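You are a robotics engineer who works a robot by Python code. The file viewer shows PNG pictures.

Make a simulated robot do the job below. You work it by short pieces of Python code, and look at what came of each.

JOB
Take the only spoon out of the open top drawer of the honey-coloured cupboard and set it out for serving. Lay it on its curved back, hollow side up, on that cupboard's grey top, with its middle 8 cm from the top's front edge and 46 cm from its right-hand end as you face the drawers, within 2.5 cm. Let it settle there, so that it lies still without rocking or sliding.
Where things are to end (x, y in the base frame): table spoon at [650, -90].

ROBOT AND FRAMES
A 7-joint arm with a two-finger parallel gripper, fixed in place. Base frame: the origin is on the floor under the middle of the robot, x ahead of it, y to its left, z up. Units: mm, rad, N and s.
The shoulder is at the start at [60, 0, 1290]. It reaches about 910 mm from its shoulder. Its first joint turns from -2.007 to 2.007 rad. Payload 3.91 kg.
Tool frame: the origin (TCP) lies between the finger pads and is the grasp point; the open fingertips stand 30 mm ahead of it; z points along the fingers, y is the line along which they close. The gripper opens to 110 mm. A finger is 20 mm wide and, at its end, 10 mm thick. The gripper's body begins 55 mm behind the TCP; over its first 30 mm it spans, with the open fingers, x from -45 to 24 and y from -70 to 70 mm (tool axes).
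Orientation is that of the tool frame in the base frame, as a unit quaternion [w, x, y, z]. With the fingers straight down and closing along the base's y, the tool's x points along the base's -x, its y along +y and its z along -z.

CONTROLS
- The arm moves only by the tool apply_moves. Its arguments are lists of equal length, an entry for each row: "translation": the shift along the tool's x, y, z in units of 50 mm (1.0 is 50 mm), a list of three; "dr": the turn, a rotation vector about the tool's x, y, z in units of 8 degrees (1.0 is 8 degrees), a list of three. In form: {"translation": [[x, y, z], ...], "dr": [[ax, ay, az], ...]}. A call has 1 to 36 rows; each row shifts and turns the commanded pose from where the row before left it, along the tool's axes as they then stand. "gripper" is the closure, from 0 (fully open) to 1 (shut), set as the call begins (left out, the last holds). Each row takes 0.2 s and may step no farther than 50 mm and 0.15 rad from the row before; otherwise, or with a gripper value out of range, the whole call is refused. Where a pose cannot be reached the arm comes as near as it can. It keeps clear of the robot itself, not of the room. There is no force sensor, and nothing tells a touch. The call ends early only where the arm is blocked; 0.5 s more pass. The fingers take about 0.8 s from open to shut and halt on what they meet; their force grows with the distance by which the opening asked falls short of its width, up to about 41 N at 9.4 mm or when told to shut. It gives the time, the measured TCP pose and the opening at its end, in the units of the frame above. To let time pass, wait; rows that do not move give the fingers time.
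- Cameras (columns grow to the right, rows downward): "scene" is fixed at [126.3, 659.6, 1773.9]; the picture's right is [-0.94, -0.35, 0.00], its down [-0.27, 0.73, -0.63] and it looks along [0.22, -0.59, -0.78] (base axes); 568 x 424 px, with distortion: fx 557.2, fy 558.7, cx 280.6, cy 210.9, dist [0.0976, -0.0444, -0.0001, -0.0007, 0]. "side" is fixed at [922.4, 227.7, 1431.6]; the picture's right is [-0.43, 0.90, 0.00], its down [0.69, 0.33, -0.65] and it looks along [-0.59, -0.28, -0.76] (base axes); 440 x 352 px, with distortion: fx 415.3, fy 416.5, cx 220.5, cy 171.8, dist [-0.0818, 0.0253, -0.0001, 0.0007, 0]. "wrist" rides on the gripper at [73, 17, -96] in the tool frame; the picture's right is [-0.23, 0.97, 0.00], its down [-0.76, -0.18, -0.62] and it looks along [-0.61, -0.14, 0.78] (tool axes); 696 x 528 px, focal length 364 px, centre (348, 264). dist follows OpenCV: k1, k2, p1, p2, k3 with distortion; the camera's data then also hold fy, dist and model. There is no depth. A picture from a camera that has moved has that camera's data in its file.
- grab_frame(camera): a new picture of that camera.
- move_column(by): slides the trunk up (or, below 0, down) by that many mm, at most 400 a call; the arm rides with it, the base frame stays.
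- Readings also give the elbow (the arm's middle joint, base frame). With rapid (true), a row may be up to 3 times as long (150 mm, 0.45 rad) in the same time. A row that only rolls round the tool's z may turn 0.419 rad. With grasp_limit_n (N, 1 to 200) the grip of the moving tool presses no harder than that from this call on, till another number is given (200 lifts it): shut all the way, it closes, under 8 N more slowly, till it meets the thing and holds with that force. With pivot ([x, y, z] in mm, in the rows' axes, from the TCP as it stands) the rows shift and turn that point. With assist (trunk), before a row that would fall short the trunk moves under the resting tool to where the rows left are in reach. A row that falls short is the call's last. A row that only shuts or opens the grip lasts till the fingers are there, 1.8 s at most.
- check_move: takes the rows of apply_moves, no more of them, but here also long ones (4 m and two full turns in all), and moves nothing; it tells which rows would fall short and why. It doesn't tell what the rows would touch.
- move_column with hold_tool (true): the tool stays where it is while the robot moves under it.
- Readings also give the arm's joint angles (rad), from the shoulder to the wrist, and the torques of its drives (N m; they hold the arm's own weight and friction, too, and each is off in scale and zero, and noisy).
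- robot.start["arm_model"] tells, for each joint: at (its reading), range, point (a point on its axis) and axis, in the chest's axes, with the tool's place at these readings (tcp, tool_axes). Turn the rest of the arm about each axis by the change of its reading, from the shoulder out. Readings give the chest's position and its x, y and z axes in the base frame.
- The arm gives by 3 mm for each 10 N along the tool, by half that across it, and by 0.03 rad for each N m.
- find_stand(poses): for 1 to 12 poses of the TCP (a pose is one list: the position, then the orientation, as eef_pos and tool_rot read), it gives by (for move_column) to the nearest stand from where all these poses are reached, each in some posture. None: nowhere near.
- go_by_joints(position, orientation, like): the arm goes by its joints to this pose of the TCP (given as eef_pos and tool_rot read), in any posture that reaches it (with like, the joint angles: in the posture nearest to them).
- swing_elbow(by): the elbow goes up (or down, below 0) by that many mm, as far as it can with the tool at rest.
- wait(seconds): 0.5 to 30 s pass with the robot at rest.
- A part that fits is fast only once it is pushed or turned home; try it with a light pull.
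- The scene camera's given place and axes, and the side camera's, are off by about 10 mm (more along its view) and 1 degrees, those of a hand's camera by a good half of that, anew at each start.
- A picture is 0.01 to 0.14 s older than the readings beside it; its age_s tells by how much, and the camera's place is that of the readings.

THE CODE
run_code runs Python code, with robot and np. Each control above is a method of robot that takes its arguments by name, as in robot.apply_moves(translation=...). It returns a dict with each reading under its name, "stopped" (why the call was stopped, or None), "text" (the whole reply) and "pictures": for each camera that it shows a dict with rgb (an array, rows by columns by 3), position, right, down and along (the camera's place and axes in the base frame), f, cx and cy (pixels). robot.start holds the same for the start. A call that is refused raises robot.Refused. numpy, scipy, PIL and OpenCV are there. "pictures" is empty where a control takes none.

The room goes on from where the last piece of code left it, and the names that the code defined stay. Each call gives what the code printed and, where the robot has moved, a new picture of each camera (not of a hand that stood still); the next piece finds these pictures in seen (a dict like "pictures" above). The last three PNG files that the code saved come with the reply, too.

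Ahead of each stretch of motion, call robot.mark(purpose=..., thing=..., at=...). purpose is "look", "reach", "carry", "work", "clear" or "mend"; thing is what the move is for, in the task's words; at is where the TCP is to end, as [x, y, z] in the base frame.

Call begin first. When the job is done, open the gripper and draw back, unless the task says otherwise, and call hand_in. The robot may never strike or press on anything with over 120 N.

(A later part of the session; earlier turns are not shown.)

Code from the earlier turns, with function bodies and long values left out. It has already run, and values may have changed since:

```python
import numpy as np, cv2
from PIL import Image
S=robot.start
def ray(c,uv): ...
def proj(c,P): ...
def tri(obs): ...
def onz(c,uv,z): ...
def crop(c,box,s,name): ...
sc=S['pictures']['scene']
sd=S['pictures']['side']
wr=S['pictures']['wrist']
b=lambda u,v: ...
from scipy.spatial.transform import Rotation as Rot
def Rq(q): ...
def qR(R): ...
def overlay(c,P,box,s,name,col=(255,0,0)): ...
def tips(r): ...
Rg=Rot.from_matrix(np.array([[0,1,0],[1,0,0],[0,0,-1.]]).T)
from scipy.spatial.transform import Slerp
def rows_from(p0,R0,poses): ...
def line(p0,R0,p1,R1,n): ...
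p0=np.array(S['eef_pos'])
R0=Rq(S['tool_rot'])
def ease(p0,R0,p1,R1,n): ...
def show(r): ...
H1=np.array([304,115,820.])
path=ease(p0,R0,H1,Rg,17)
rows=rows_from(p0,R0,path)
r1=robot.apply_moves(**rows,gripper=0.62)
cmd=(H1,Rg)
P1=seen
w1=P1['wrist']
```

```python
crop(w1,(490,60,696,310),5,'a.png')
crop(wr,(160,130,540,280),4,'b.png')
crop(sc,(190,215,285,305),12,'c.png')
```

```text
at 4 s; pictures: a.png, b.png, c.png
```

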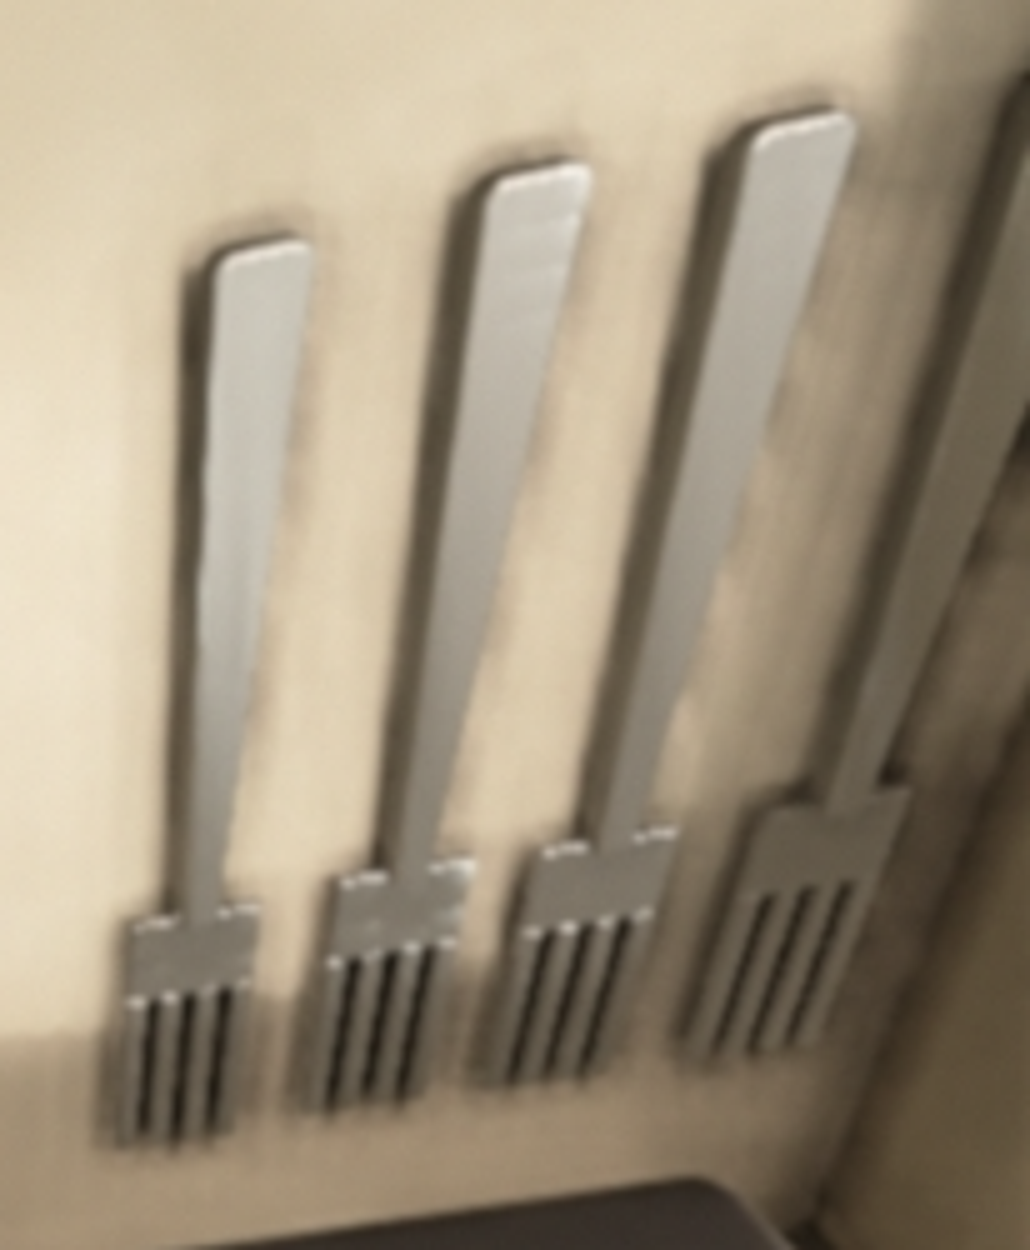

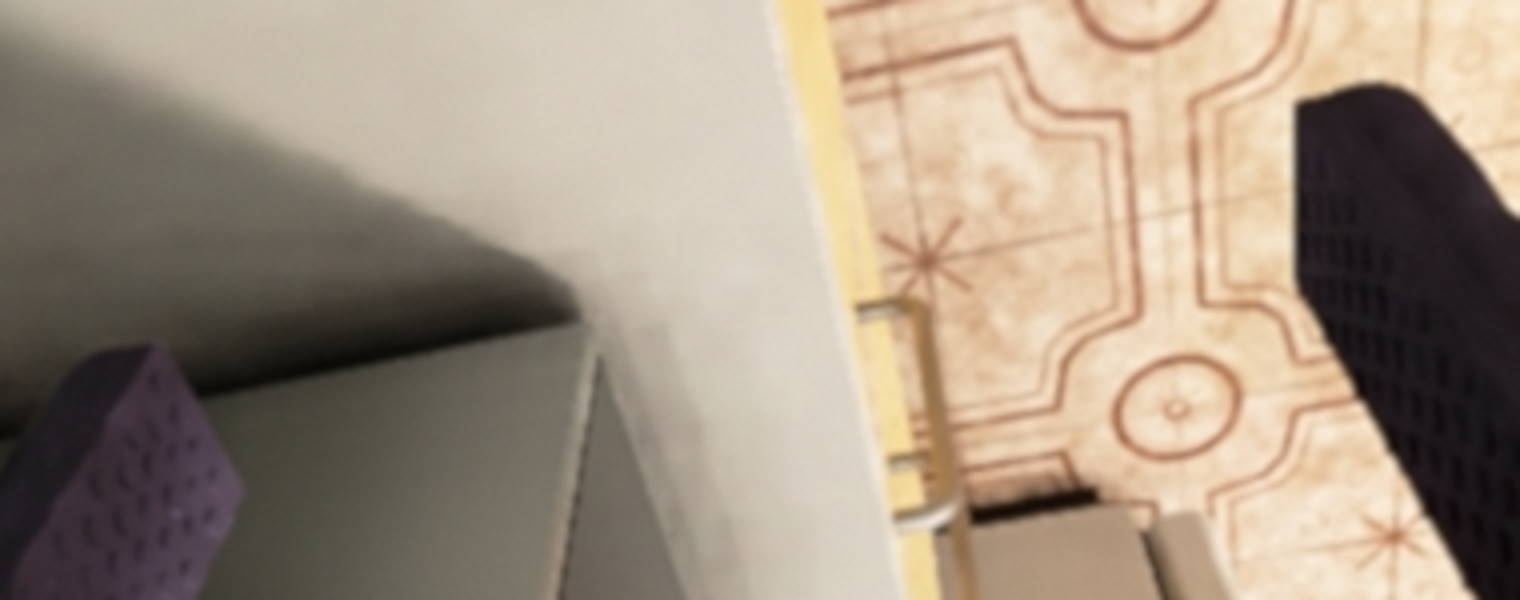

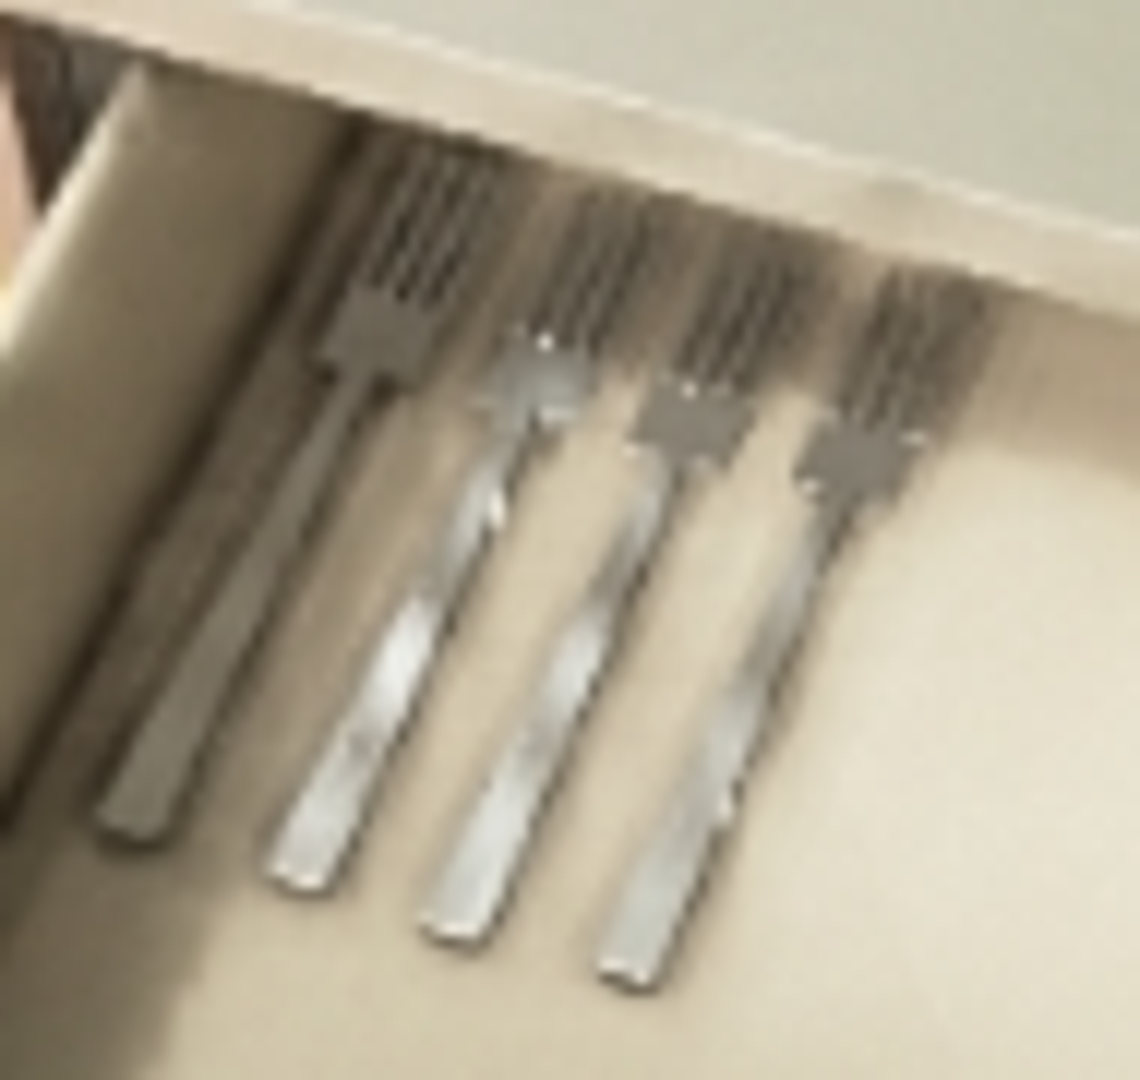

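```python
crop(P1['side'],(170,190,270,270),12,'a.png')
crop(P1['side'],(220,80,280,140),14,'b.png')
crop(sc,(335,225,395,285),14,'c.png')
```

```text
at 4 s; pictures: a.png, b.png, c.png
```

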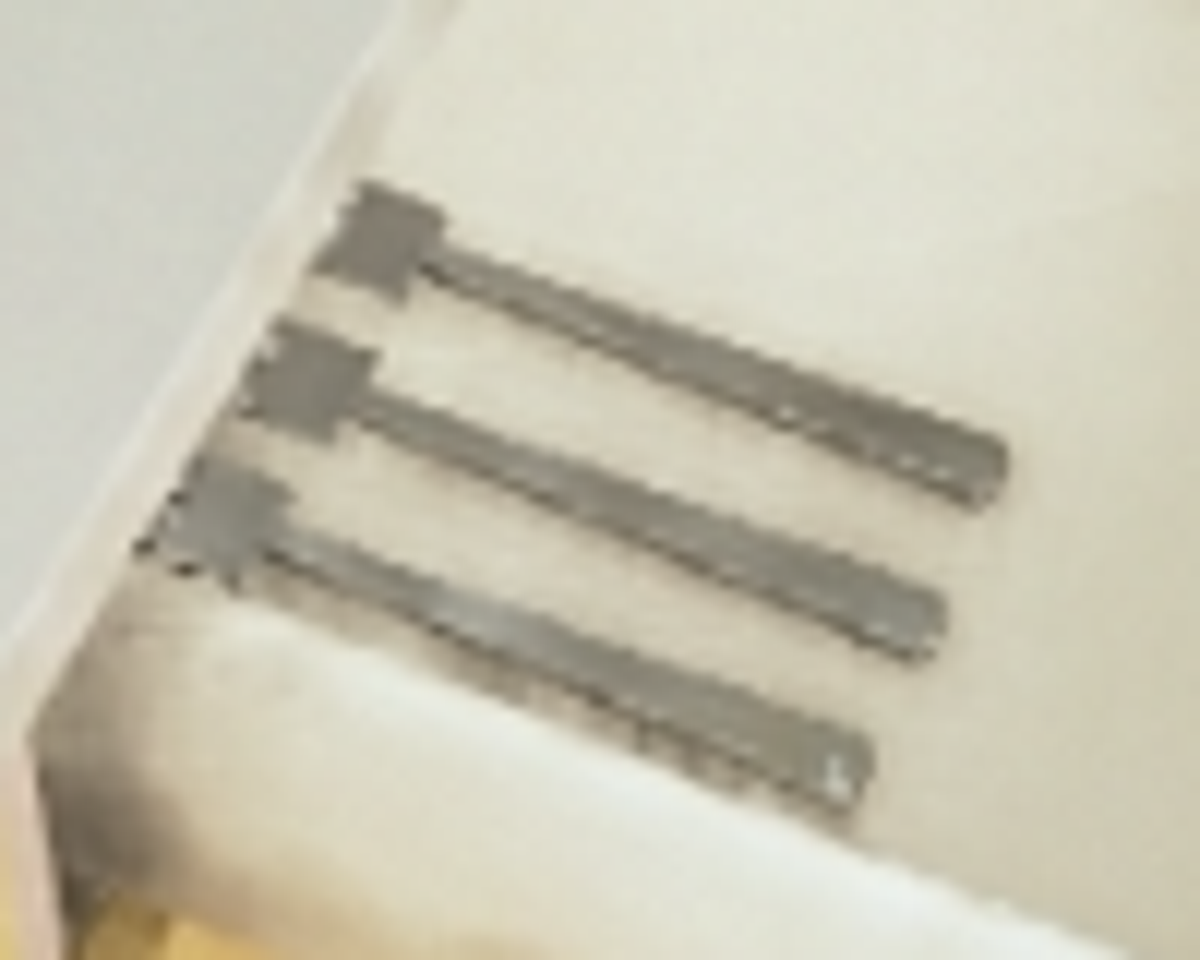

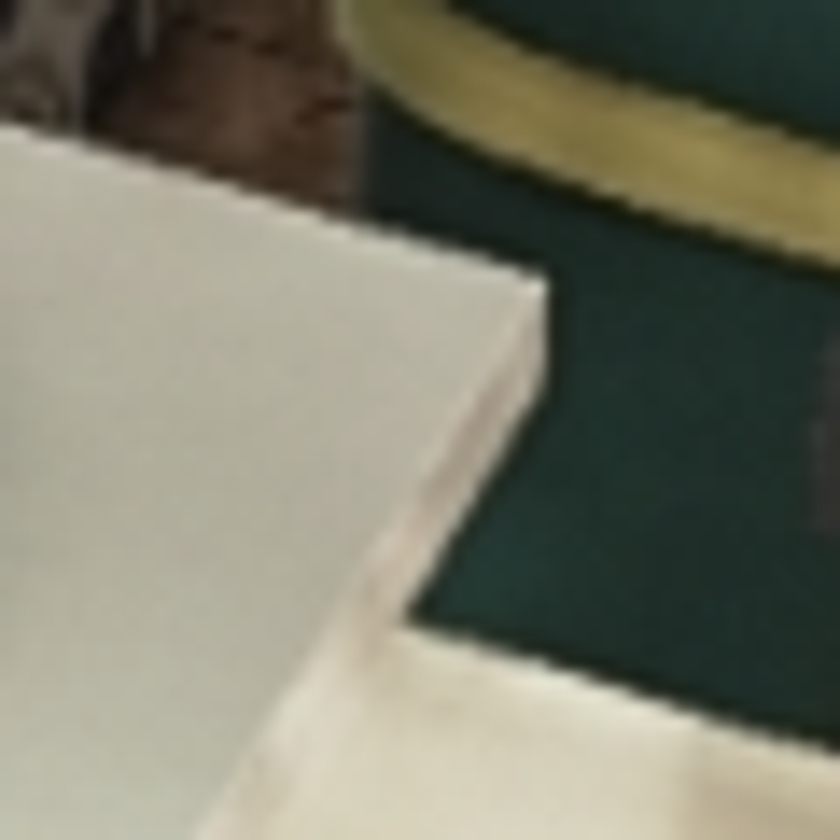

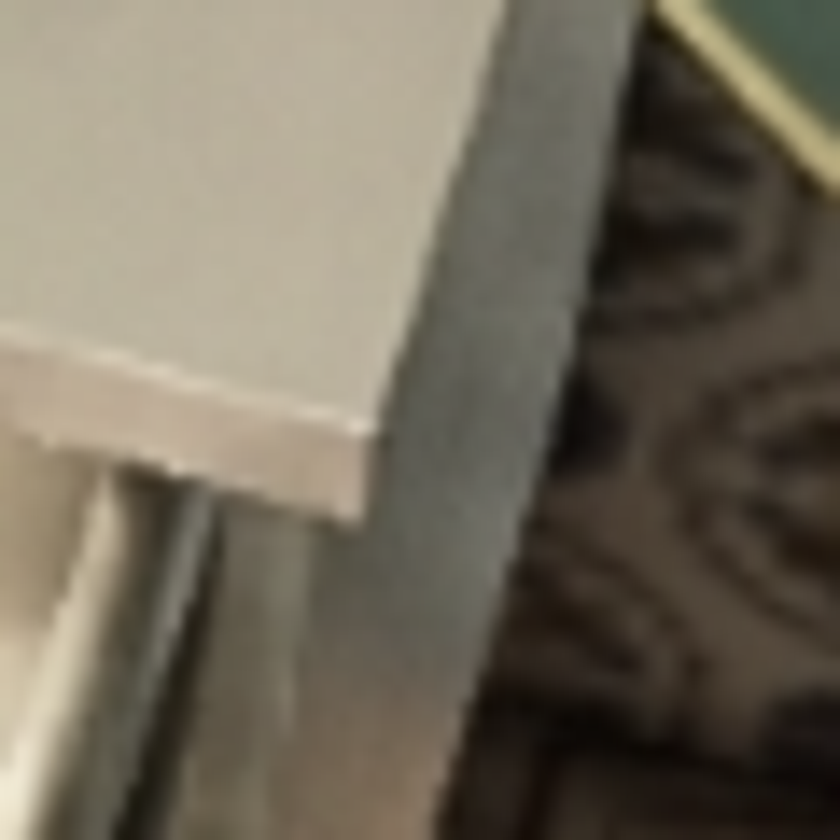

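```python
from scipy.optimize import least_squares
def cp(x0,y0,s): return lambda u,v:(x0+(u+.5)/s-.5,y0+(v+.5)/s-.5)
def corr(c,d):
    M=np.stack([c['right'],c['down'],c['along']],1).astype(float)
    U,_,Vt=np.linalg.svd(M);M=U@Vt
    M2=M@Rot.from_rotvec(d[3:6]).as_matrix()
    o=dict(c);o.update(position=np.array(c['position'])+M@d[:3],right=M2[:,0],down=M2[:,1],along=M2[:,2]);return o
def toolpt(r,l): return np.array(r['eef_pos'])+Rq(r['tool_rot']).apply(np.array(l,float))
known=[];obs=[]
f=cp(160,130,4)
for l,uv in [((10,-55.1,30),(160,338)),((-10,-55.1,30),(246,490)),((10,55.1,30),(1295,103)),((-10,55.1,30),(1296,288))]: known.append(('wrist',wr,toolpt(S,l),f(*uv),1.5))
f=cp(250,0,5)
for l,uv in [((10,-20.8,30),(150,995)),((-10,-20.8,30),(228,1187)),((10,20.8,30),(698,877))]: known.append(('wrist',w1,toolpt(r1,l),f(*uv),1.5))
f=cp(70,50,8);known+=[('scene',sc,toolpt(S,(0,64,30)),f(366,833),.8),('scene',sc,toolpt(S,(0,-55,30)),f(610,513),.8)]
f=cp(50,90,7);known+=[('side',sd,toolpt(S,(-10,60,30)),f(866,905),.8),('side',sd,toolpt(S,(-10,-55,30)),f(320,686),.8)]
f=cp(240,230,8);known+=[('scene',sc,toolpt(r1,(10,25.5,30)),f(311,505),.6),('scene',sc,toolpt(r1,(10,-25.5,30)),f(511,566),.6)]
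f=cp(240,80,8);known+=[('side',sd,toolpt(r1,(0,30,30)),f(406,644),.6)]
def add(name,*L):
    for cn,c,uv,s in L: obs.append((name,cn,c,uv,s))
W=cp(250,0,5);A=cp(265,275,12);B=cp(235,160,12)
add('s_end',('wrist',w1,W(375,103),.7),('scene',sc,A(243,855),.5),('side',sd,B(872,455),.5))
add('s_bowl',('wrist',w1,W(594,1046),.7),('scene',sc,A(474,224),.5),('side',sd,B(216,232),.5))
W=cp(490,60,5);A=cp(190,215,12);B=cp(170,190,12)
for n,w_,a_,b_ in [('f4',(265,246),(627,975),(1002,475)),('f3',(543,168),(453,932),(940,625)),('f2',(805,118),(297,882),(868,770)),('h4',(193,955),(858,462),(383,235)),('h3',(398,910),(692,426),(312,378)),('h2',(598,880),(540,385),(228,515))]:
    add(n,('wrist',w1,W(*w_),.7),('scene',sc,A(*a_),.5),('side',sd,B(*b_),.5))
add('top',('side',sd,cp(220,80,14)(548,280),.5),('scene',sc,cp(335,225,14)(376,430),.5))
add('topb',('side',sd,cp(220,80,14)(546,385),.5),('scene',sc,cp(335,225,14)(360,523),.5))
add('micro',('wrist',wr,cp(160,130,4)(592,322),1.5),('scene',sc,cp(70,50,8)(440,930),.7),('side',sd,b(249,922),.7))
add('dfL',('scene',sc,b(394,946),1),('side',sd,b(951,905),1))
add('dfLb',('scene',sc,b(436,1046),1),('side',sd,b(915,995),1))
add('Rwall',('scene',sc,b(930,1098),2),('side',sd,b(1060,476),1))
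def BA(verbose=True):
    names=list(dict.fromkeys(o[0] for o in obs));ci={'scene':0,'side':1,'wrist':2}
    X0=[tri([(o[2],o[3]) for o in obs if o[0]==n])[0] for n in names]
    sig=np.array([[7,7,12,.012,.012,.012]]*2+[[4,4,5,.008,.008,.008]])
    def res(x):
        D=x[:18].reshape(3,6)*sig;X=x[18:].reshape(-1,3);r=[x[:18]]
        for cn,c,P,uv,s in known: r.append((proj(corr(c,D[ci[cn]]),P)[0]-uv)/s)
        for n,cn,c,uv,s in obs: r.append((proj(corr(c,D[ci[cn]]),X[names.index(n)])[0]-uv)/s)
        return np.concatenate(r)
    so=least_squares(res,np.r_[np.zeros(18),np.ravel(X0)],loss='soft_l1',f_scale=2)
    D=so.x[:18].reshape(3,6)*sig;X=dict(zip(names,so.x[18:].reshape(-1,3)))
    C=np.sqrt(np.diag(np.linalg.inv(so.jac.T@so.jac)))[18:].reshape(-1,3)
    if verbose:
        print('rms',np.sqrt(np.mean(so.fun**2)));print(D.round(4))
        print('known res',so.fun[18:18+2*len(known)].round(1))
        for n,s in zip(names,C): print(n,X[n].round(1),s.round(1))
    return dict(zip(ci,D)),X
D,X=BA()
```

```text
rms 0.5464276495575064
[[-2.6420e-01  2.3805e+00 -3.6202e+00 -5.1000e-03  3.1000e-03  2.1000e-02]
 [-4.4173e+00 -5.0103e+00  5.8231e+00 -3.6000e-03  1.0300e-02 -1.7000e-03]
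 [ 4.6780e+00  6.4390e-01  3.0374e+00 -4.1000e-03 -2.1000e-03 -4.2000e-03]]
known res [-0.8 -0.1 -0.4  0.5 -1.1 -0.7 -1.2  0.8  1.7 -1.1  2.1  1.2  0.6 -0.5
  0.9 -0.1 -0.4 -0.  -0.5  0.4 -0.1 -0.8  0.2  0.4 -1.3 -0.4  0.4 -0.6]
s_end [300.7 165.5 649.6] [0.8 0.8 2.4]
s_bowl [301.4  28.1 645.4] [1.  1.6 2.7]
f4 [434.7  82.2 648.4] [0.9 1.1 2. ]
f3 [469.7  84.7 649.3] [0.9 1.1 1.9]
f2 [502.2  83.8 649.2] [1.  1.1 1.9]
h4 [435.  -44.7 647. ] [1.  1.6 2.2]
h3 [469.8 -42.1 647. ] [1.1 1.6 2.2]
h2 [502.9 -42.6 647. ] [1.1 1.5 2.2]
top [191.3 -12.9 797.5] [1.3 1.6 2.2]
topb [191.  -11.4 774.7] [1.4 1.7 2.3]
micro [780.8 -71.4 812.5] [1.4 1.7 2.9]
dfL [595.5 254.3 768.7] [1.6 1.6 3.1]
dfLb [594.1 258.1 624.4] [1.8 1.9 4.1]
Rwall [228.1 233.2 747. ] [3.5 2.2 4.5]
at 4 s; pictures: none, as the robot has not moved
```

```python
H2=np.array([302,90,712.])
def here(r): return np.array(r['eef_pos']),Rq(r['tool_rot'])
rows=rows_from(*cmd,ease(*cmd,H2,Rg,7))
print(robot.check_move(**rows)['text'])
robot.mark(purpose='reach',thing='table spoon',at=H2.tolist())
r2=robot.apply_moves(**rows);show(r2);cmd=(H2,Rg)
```

```text
every row is in reach
time: 5.6
eef_pos: [302.5, 88.6, 712.5]
tool_rot: [-0.001, 0.706, 0.708, 0.0]
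gripper_width: 41.5
joint angles: [-0.017, 1.737, 0.253, 1.969, 0.44, -0.611, 1.175]
joint torques: [1.53, -17.35, 1.96, 3.5, -0.23, -0.04, -0.1]
elbow: [438.5, 17.7, 1192.4]
joints allow a turn about the tool's z of: [1.396, -3.142]
trunk travel left (down, up): [-875.0, 115.0]
chest position: [0.1, 0.2, 1290.4]
chest axes: [[1.0, 0.0, -0.0002], [0.0, 1.0, 0.0], [0.0002, 0.0, 1.0]]
at 6 s; pictures: scene, wrist, side
```

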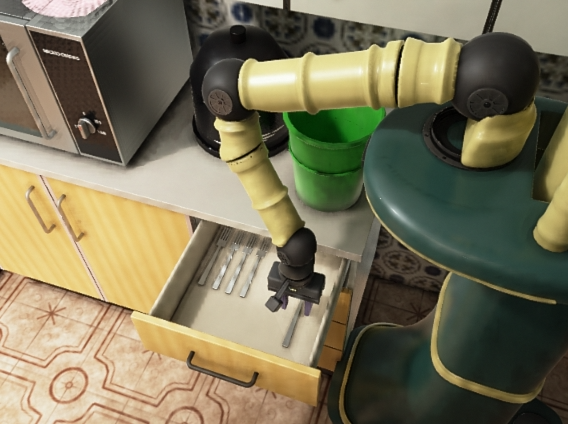

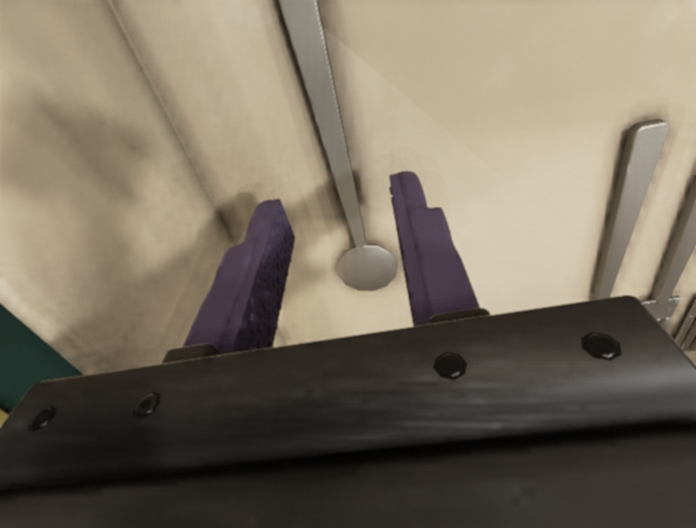

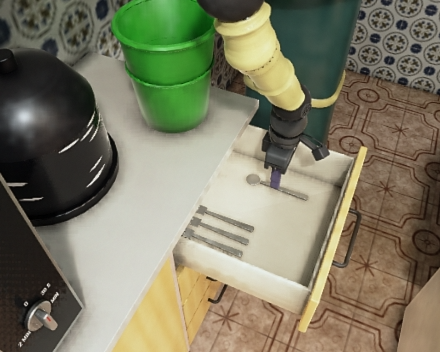

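```python
P2=seen; w2=P2['wrist']
crop(w2,(320,210,420,310),11,'a.png')
crop(w2,(570,100,696,340),5,'b.png')
crop(w2,(230,0,430,240),5,'c.png')
```

```text
at 6 s; pictures: a.png, b.png, c.png
```

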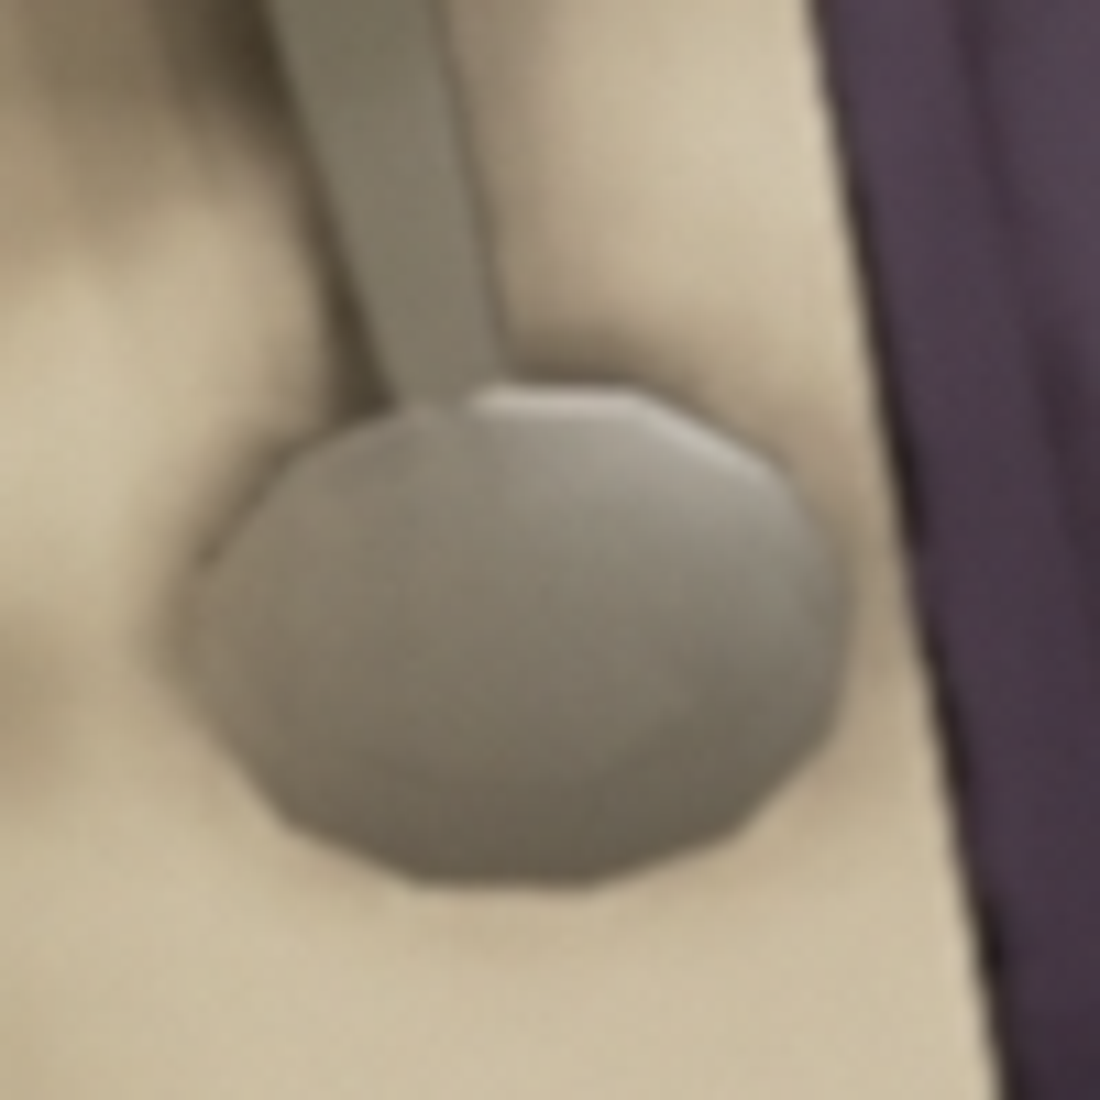

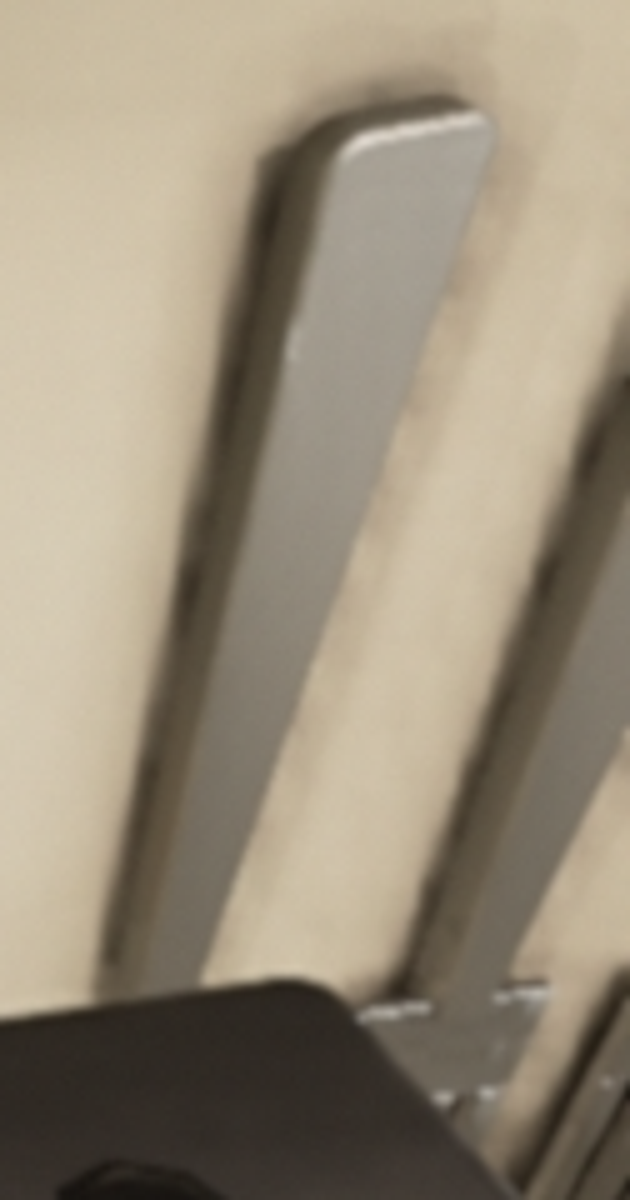

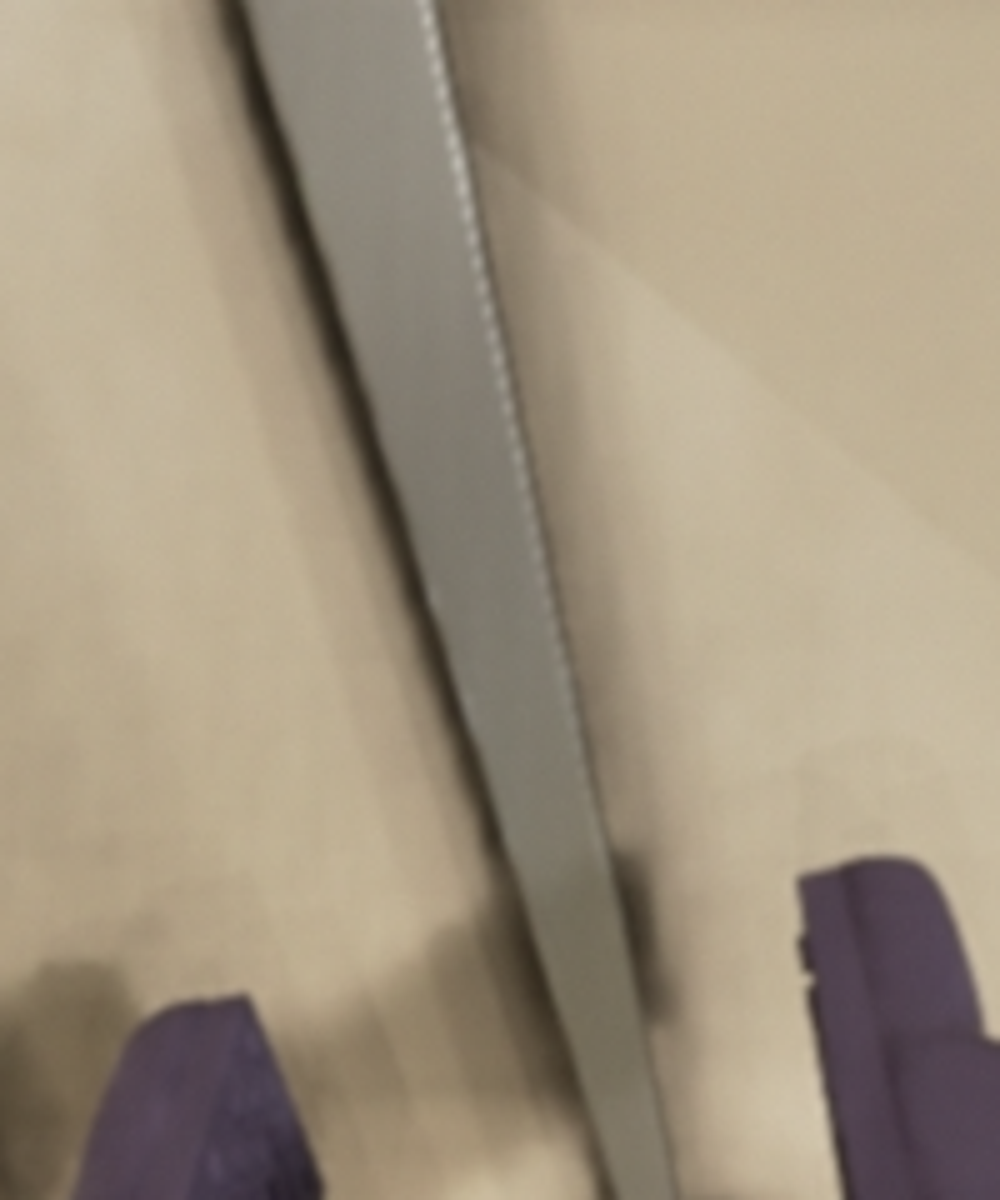

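```python
def avg(cam,n=12):
    L=[]
    for i in range(n):
        g=robot.grab_frame(camera=cam);c=g['pictures'][cam];L.append(c['rgb'].astype(np.float32))
    c=dict(c);c['f32']=np.mean(L,0);print(cam,'noise',np.std(L,0).mean());return c
w2a=avg('wrist');sd2a=avg('side')
def enh(img,box,s,lo=None,hi=None,hp=0):
    g=img.astype(np.float32).mean(2)[box[1]:box[3],box[0]:box[2]]
    if hp: g=cv2.GaussianBlur(g,(0,0),.7)-cv2.GaussianBlur(g,(0,0),hp)
    g=cv2.resize(g,None,fx=s,fy=s,interpolation=cv2.INTER_CUBIC)
    lo=g.min() if lo is None else lo;hi=g.max() if hi is None else hi
    return np.clip((g-lo)/(hi-lo)*255,0,255).astype(np.uint8)
Image.fromarray(np.hstack([enh(w2a['f32'],(325,230,405,300),10,85,170),enh(w2a['f32'],(325,230,405,300),10,-1.5,1.5,2)])).save('a.png')
Image.fromarray(np.hstack([enh(w1['rgb'],(342,183,395,235),15,120,215),enh(w1['rgb'],(342,183,395,235),15,-3,3,2)])).save('b.png')
Image.fromarray(np.hstack([enh(sd2a['f32'],(240,168,272,194),25),enh(sc['rgb'],(290,282,320,308),25)])).save('c.png')
```

```text
wrist noise 3.8911934
side noise 0.7165233
at 6 s; pictures: a.png, b.png, c.png
```

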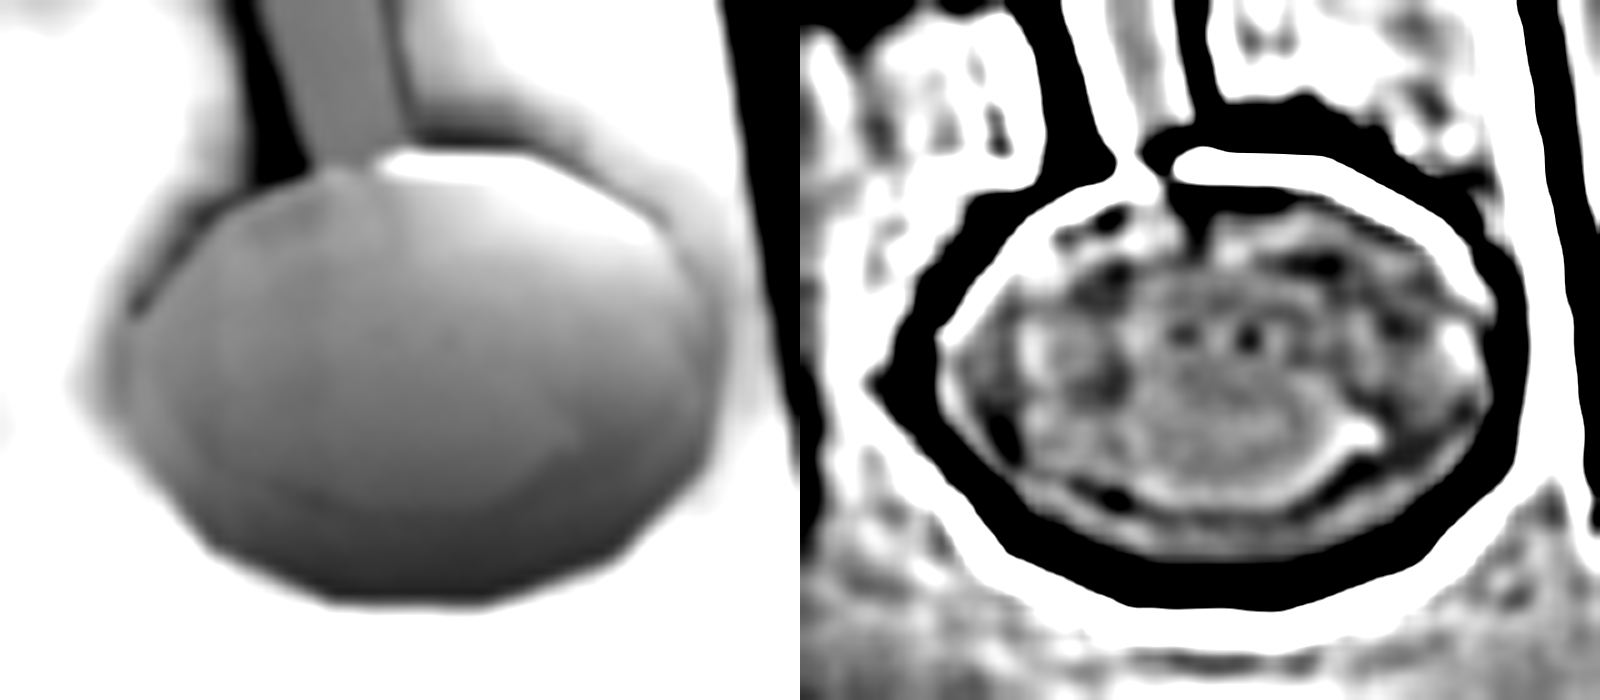

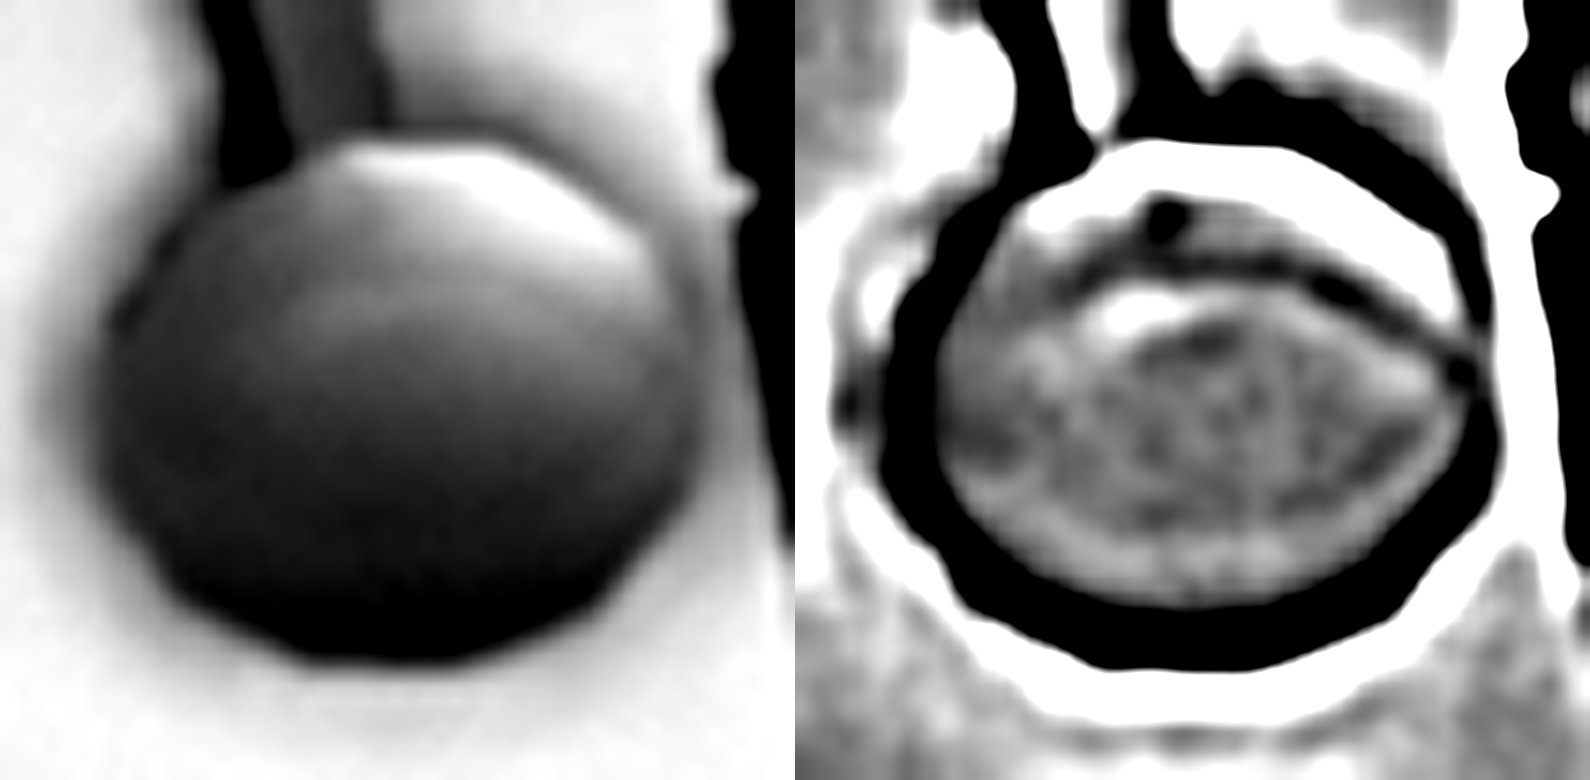

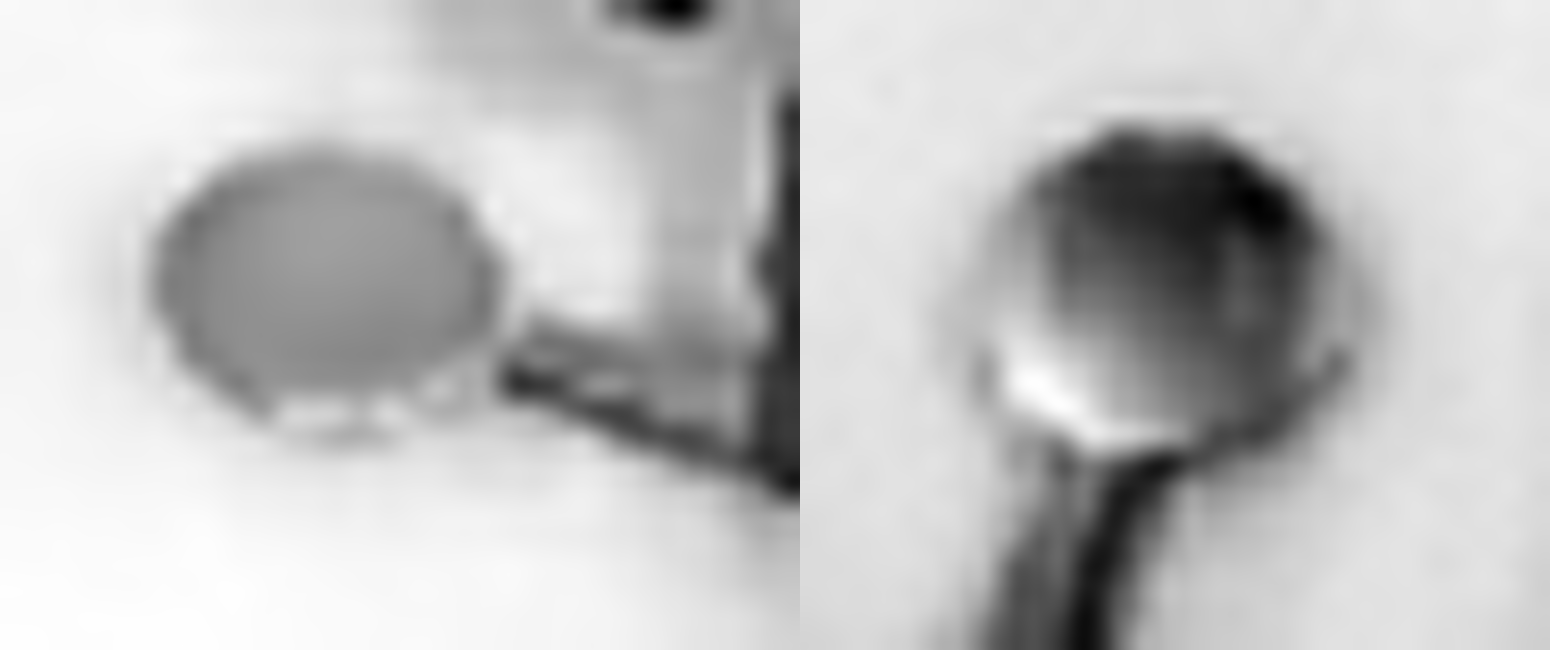

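```python
W2b=cp(570,100,5);W2a=cp(325,230,10);W1a=cp(342,183,15)
add('f4',('wrist',w2,W2b(415,124),.7))
add('h3',('wrist',w2,W2b(455,1055),1.5))
for n,a_,b_ in [('v1',(500,143),(530,152)),('v2',(645,228),(665,215)),('v4',(695,490),(712,465)),('v5',(605,600),(620,553)),('v6',(460,668),(485,605)),('v7',(305,662),(330,603)),('v8',(178,595),(212,550))]:
    add(n,('wrist',w1,W1a(*a_),.5),('wrist',w2,W2a(*b_),.5))
add('s_bowl',('wrist',w2,W2a(425,373),.7))
D,X=BA()
cw1=corr(w1,D['wrist']);cw2=corr(w2,D['wrist']);csd=corr(sd,D['side']);csc=corr(sc,D['scene'])
print(cw2['position'])
# fork side face: top edge and bottom edge
top=onz(cw2,W2b(290,345),X['f4'][2]);o,v=ray(cw2,W2b(232,345));print('fork top',top,'bottom',o+v*(top[0]-o[0])/v[0])
Wc=cp(230,0,5)
for a_,b_ in [((243,0),(437,0)),((370,400),(520,400)),((470,720),(582,720)),((570,1050),(648,1050))]:
    print(onz(cw2,Wc(*a_),648).round(1),onz(cw2,Wc(*b_),648).round(1))
print('neck',onz(cw2,W2a(310,170),647).round(1),onz(cw2,W2a(405,150),647).round(1))
# drawer floor/wall line
for c,pp in [(cw1,[(205,0),(262,150)]),(cw2,[(118,0),(222,212)]),(csd,[b(700,452),b(1022,562)])]:
    for z in (638,644): print(z,[onz(c,p,z).round(1).tolist() for p in pp])
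```

```text
rms 0.6301672104808373
[[ 7.6021e+00  8.5757e+00 -5.3230e-01  4.0000e-04 -4.4000e-03  2.1900e-02]
 [-5.0164e+00 -4.6363e+00  7.9948e+00 -3.2000e-03  1.1100e-02 -2.0000e-03]
 [ 1.9540e+00  3.8050e-01  2.8521e+00 -6.4000e-03  1.3900e-02  5.0000e-04]]
known res [-0.8  0.1 -0.5  0.7 -0.9 -0.7 -1.3  0.6  2.3 -1.1  2.5  1.2  1.3 -0.5
  0.9 -0.  -0.1  0.3 -0.6  0.4 -0.6 -1.   0.9  0.9 -0.6  0.1  0.6 -0.6]
s_end [302.3 165.  651.6] [0.6 0.7 2.2]
s_bowl [303.9  28.5 647.1] [0.5 1.4 1.9]
f4 [436.3  82.  650.9] [0.8 0.8 1.3]
f3 [471.2  85.3 652.7] [0.8 1.  1.6]
f2 [503.7  84.6 652.9] [0.9 1.  1.5]
h4 [437.2 -43.3 651.3] [0.9 1.4 1.7]
h3 [471.9 -40.  652.5] [0.9 1.3 1.5]
h2 [504.9 -41.  651.9] [1.  1.4 1.6]
top [193.1 -12.3 798.6] [1.2 1.6 2.1]
topb [192.9 -10.8 776. ] [1.2 1.6 2.2]
micro [780.6 -68.7 816.5] [1.3 1.7 2.5]
dfL [595.7 253.8 769.6] [1.6 1.6 3.1]
dfLb [594.7 257.7 627.2] [1.8 1.8 3.9]
Rwall [229.1 232.7 747.8] [3.4 2.1 4.4]
v1 [312.2  42.5 646.7] [0.4 2.4 3.4]
v2 [318.8  33.2 642.1] [0.4 2.5 3.4]
v4 [319.   19.7 648.6] [0.4 2.4 2.8]
v5 [312.7  12.4 646.6] [0.5 2.4 2.8]
v6 [303.9   8.5 645. ] [0.5 2.5 2.7]
v7 [295.   11.5 645.8] [0.6 2.4 2.7]
v8 [289.1  18.1 646.7] [0.6 2.4 2.8]
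[320.43479449 158.94589142 806.49593492]
fork top [431.0228477   62.76331905 650.8623122 ] bottom [431.0228477   59.23870931 643.19181222]
[295.8 156.3 648. ] [309.1 153.4 648. ]
[297.1 129.7 648. ] [308.7 127.1 648. ]
[298.2 103.1 648. ] [307.9 100.9 648. ]
[299.4  68.6 648. ] [307.   66.9 648. ]
neck [300.5  44.2 647. ] [305.8  44.4 647. ]
638 [[232.2, 189.9, 638.0], [232.1, 93.0, 638.0]]
644 [[234.2, 189.8, 644.0], [234.1, 95.0, 644.0]]
638 [[235.7, 168.9, 638.0], [234.6, 75.6, 638.0]]
644 [[238.7, 168.6, 644.0], [237.7, 78.5, 644.0]]
638 [[227.4, -57.2, 638.0], [225.9, 228.9, 638.0]]
644 [[232.7, -55.1, 644.0], [231.2, 228.9, 644.0]]
at 6 s; pictures: none, as the robot has not moved
```

```python
G=np.array([302,90.5,674.5])
rows=rows_from(*cmd,ease(*cmd,G,Rg,5))
print(robot.check_move(**rows)['text'])
robot.mark(purpose='reach',thing='table spoon',at=G.tolist())
r3=robot.apply_moves(**rows);show(r3);cmd=(G,Rg)
w3=avg('wrist',8)
crop(w3,(260,150,460,340),6,'a.png')
```

```text
every row is in reach
time: 6.9
eef_pos: [303.3, 90.6, 675.9]
tool_rot: [-0.001, 0.706, 0.708, 0.0]
gripper_width: 41.4
joint angles: [-0.028, 1.82, 0.244, 1.848, 0.44, -0.576, 1.159]
joint torques: [1.65, -15.93, 1.23, 2.05, -0.16, -0.25, -0.12]
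elbow: [425.8, 19.7, 1159.4]
joints allow a turn about the tool's z of: [1.222, -2.793]
trunk travel left (down, up): [-875.0, 115.0]
chest position: [-0.2, 0.2, 1290.5]
chest axes: [[1.0, 0.0, 0.0001], [0.0, 1.0, 0.0], [-0.0001, 0.0, 1.0]]
wrist noise 3.9795408
at 7 s; pictures: scene, wrist, side, a.png
```

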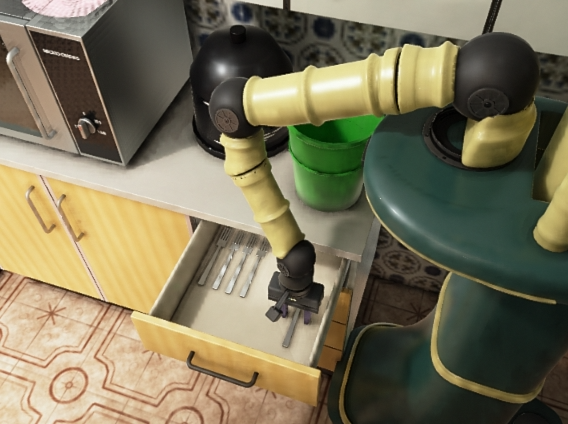

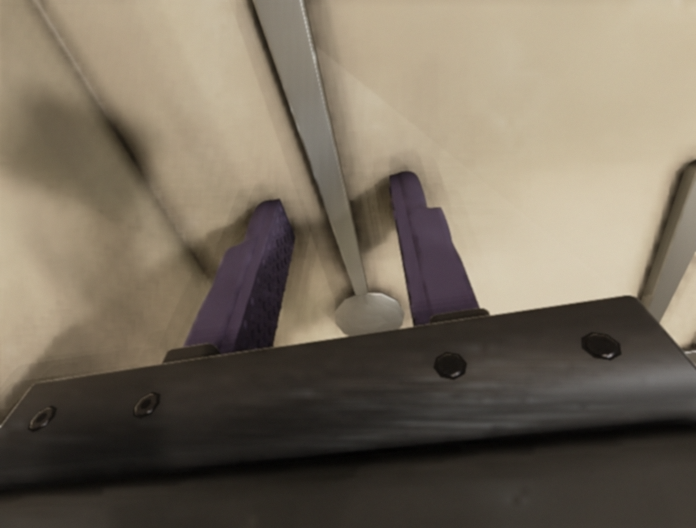

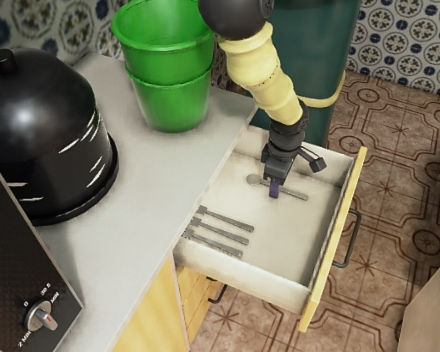

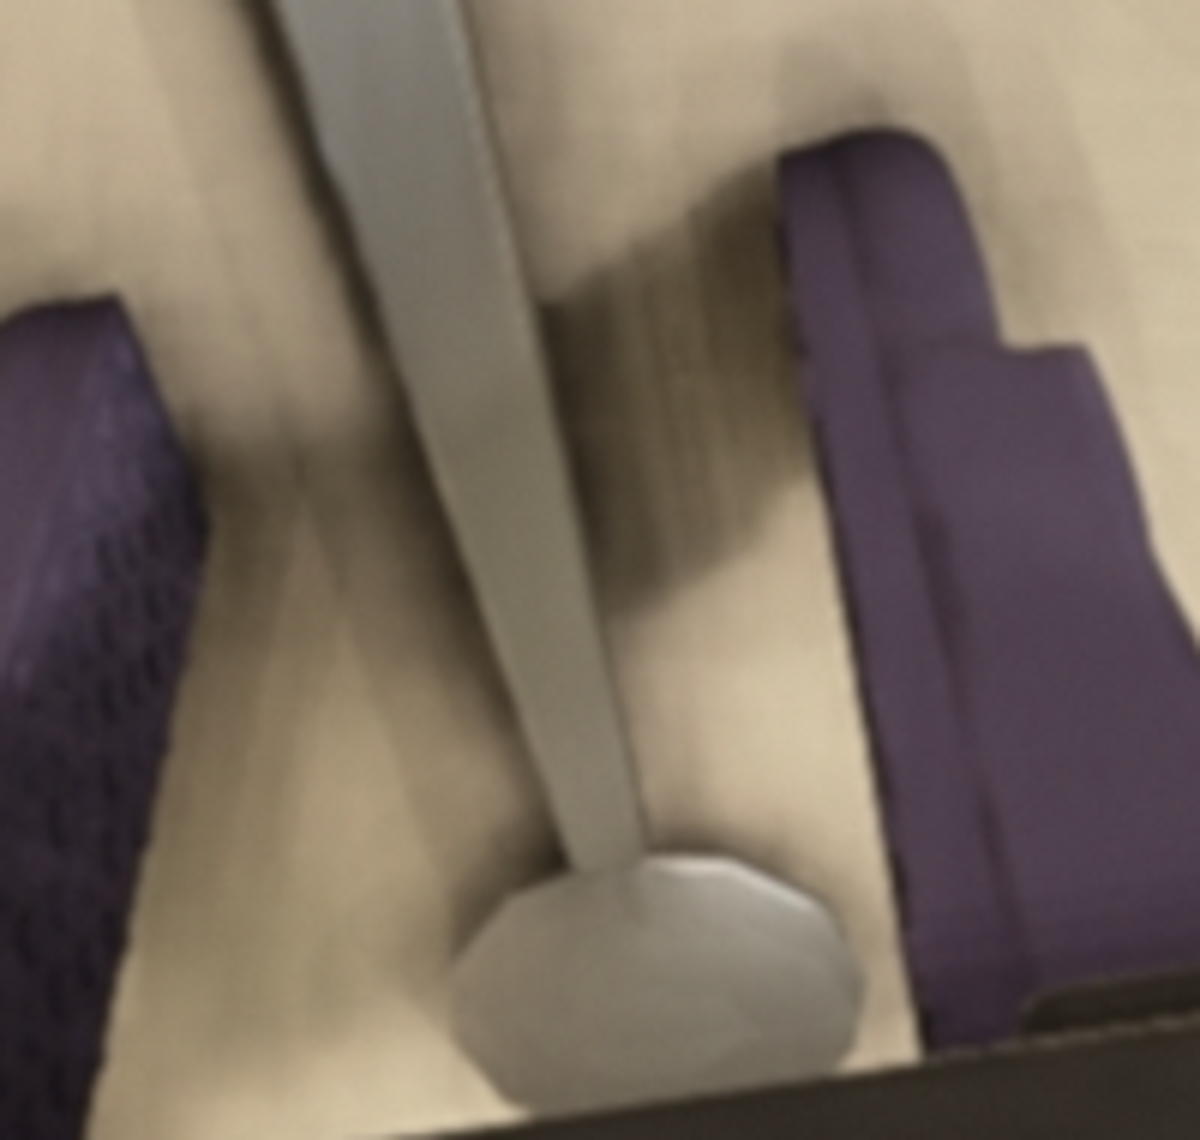

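```python
robot.mark(purpose='reach',thing='table spoon',at=G.tolist())
r4=robot.apply_moves(translation=[[0,0,0]],dr=[[0,0,0]],gripper=1.0,grasp_limit_n=25);show(r4)
w4=avg('wrist',6)
crop(w4,(260,150,460,340),6,'a.png')
```

```text
time: 7.8
eef_pos: [303.8, 90.7, 675.9]
tool_rot: [-0.001, 0.706, 0.708, 0.001]
gripper_width: 29.3
joint angles: [-0.028, 1.82, 0.244, 1.85, 0.438, -0.581, 1.159]
joint torques: [1.34, -16.69, 1.82, 2.81, -0.19, 0.04, -0.07]
elbow: [425.8, 19.7, 1159.4]
joints allow a turn about the tool's z of: [1.047, -2.793]
trunk travel left (down, up): [-877.0, 113.0]
chest position: [0.1, 0.3, 1290.3]
chest axes: [[1.0, 0.0, -0.0002], [0.0, 1.0, -0.0001], [0.0002, 0.0001, 1.0]]
stopped in row 1: the arm was blocked; the commanded pose is now the measured one
wrist noise 6.24232
at 8 s; pictures: scene, wrist, side, a.png
```

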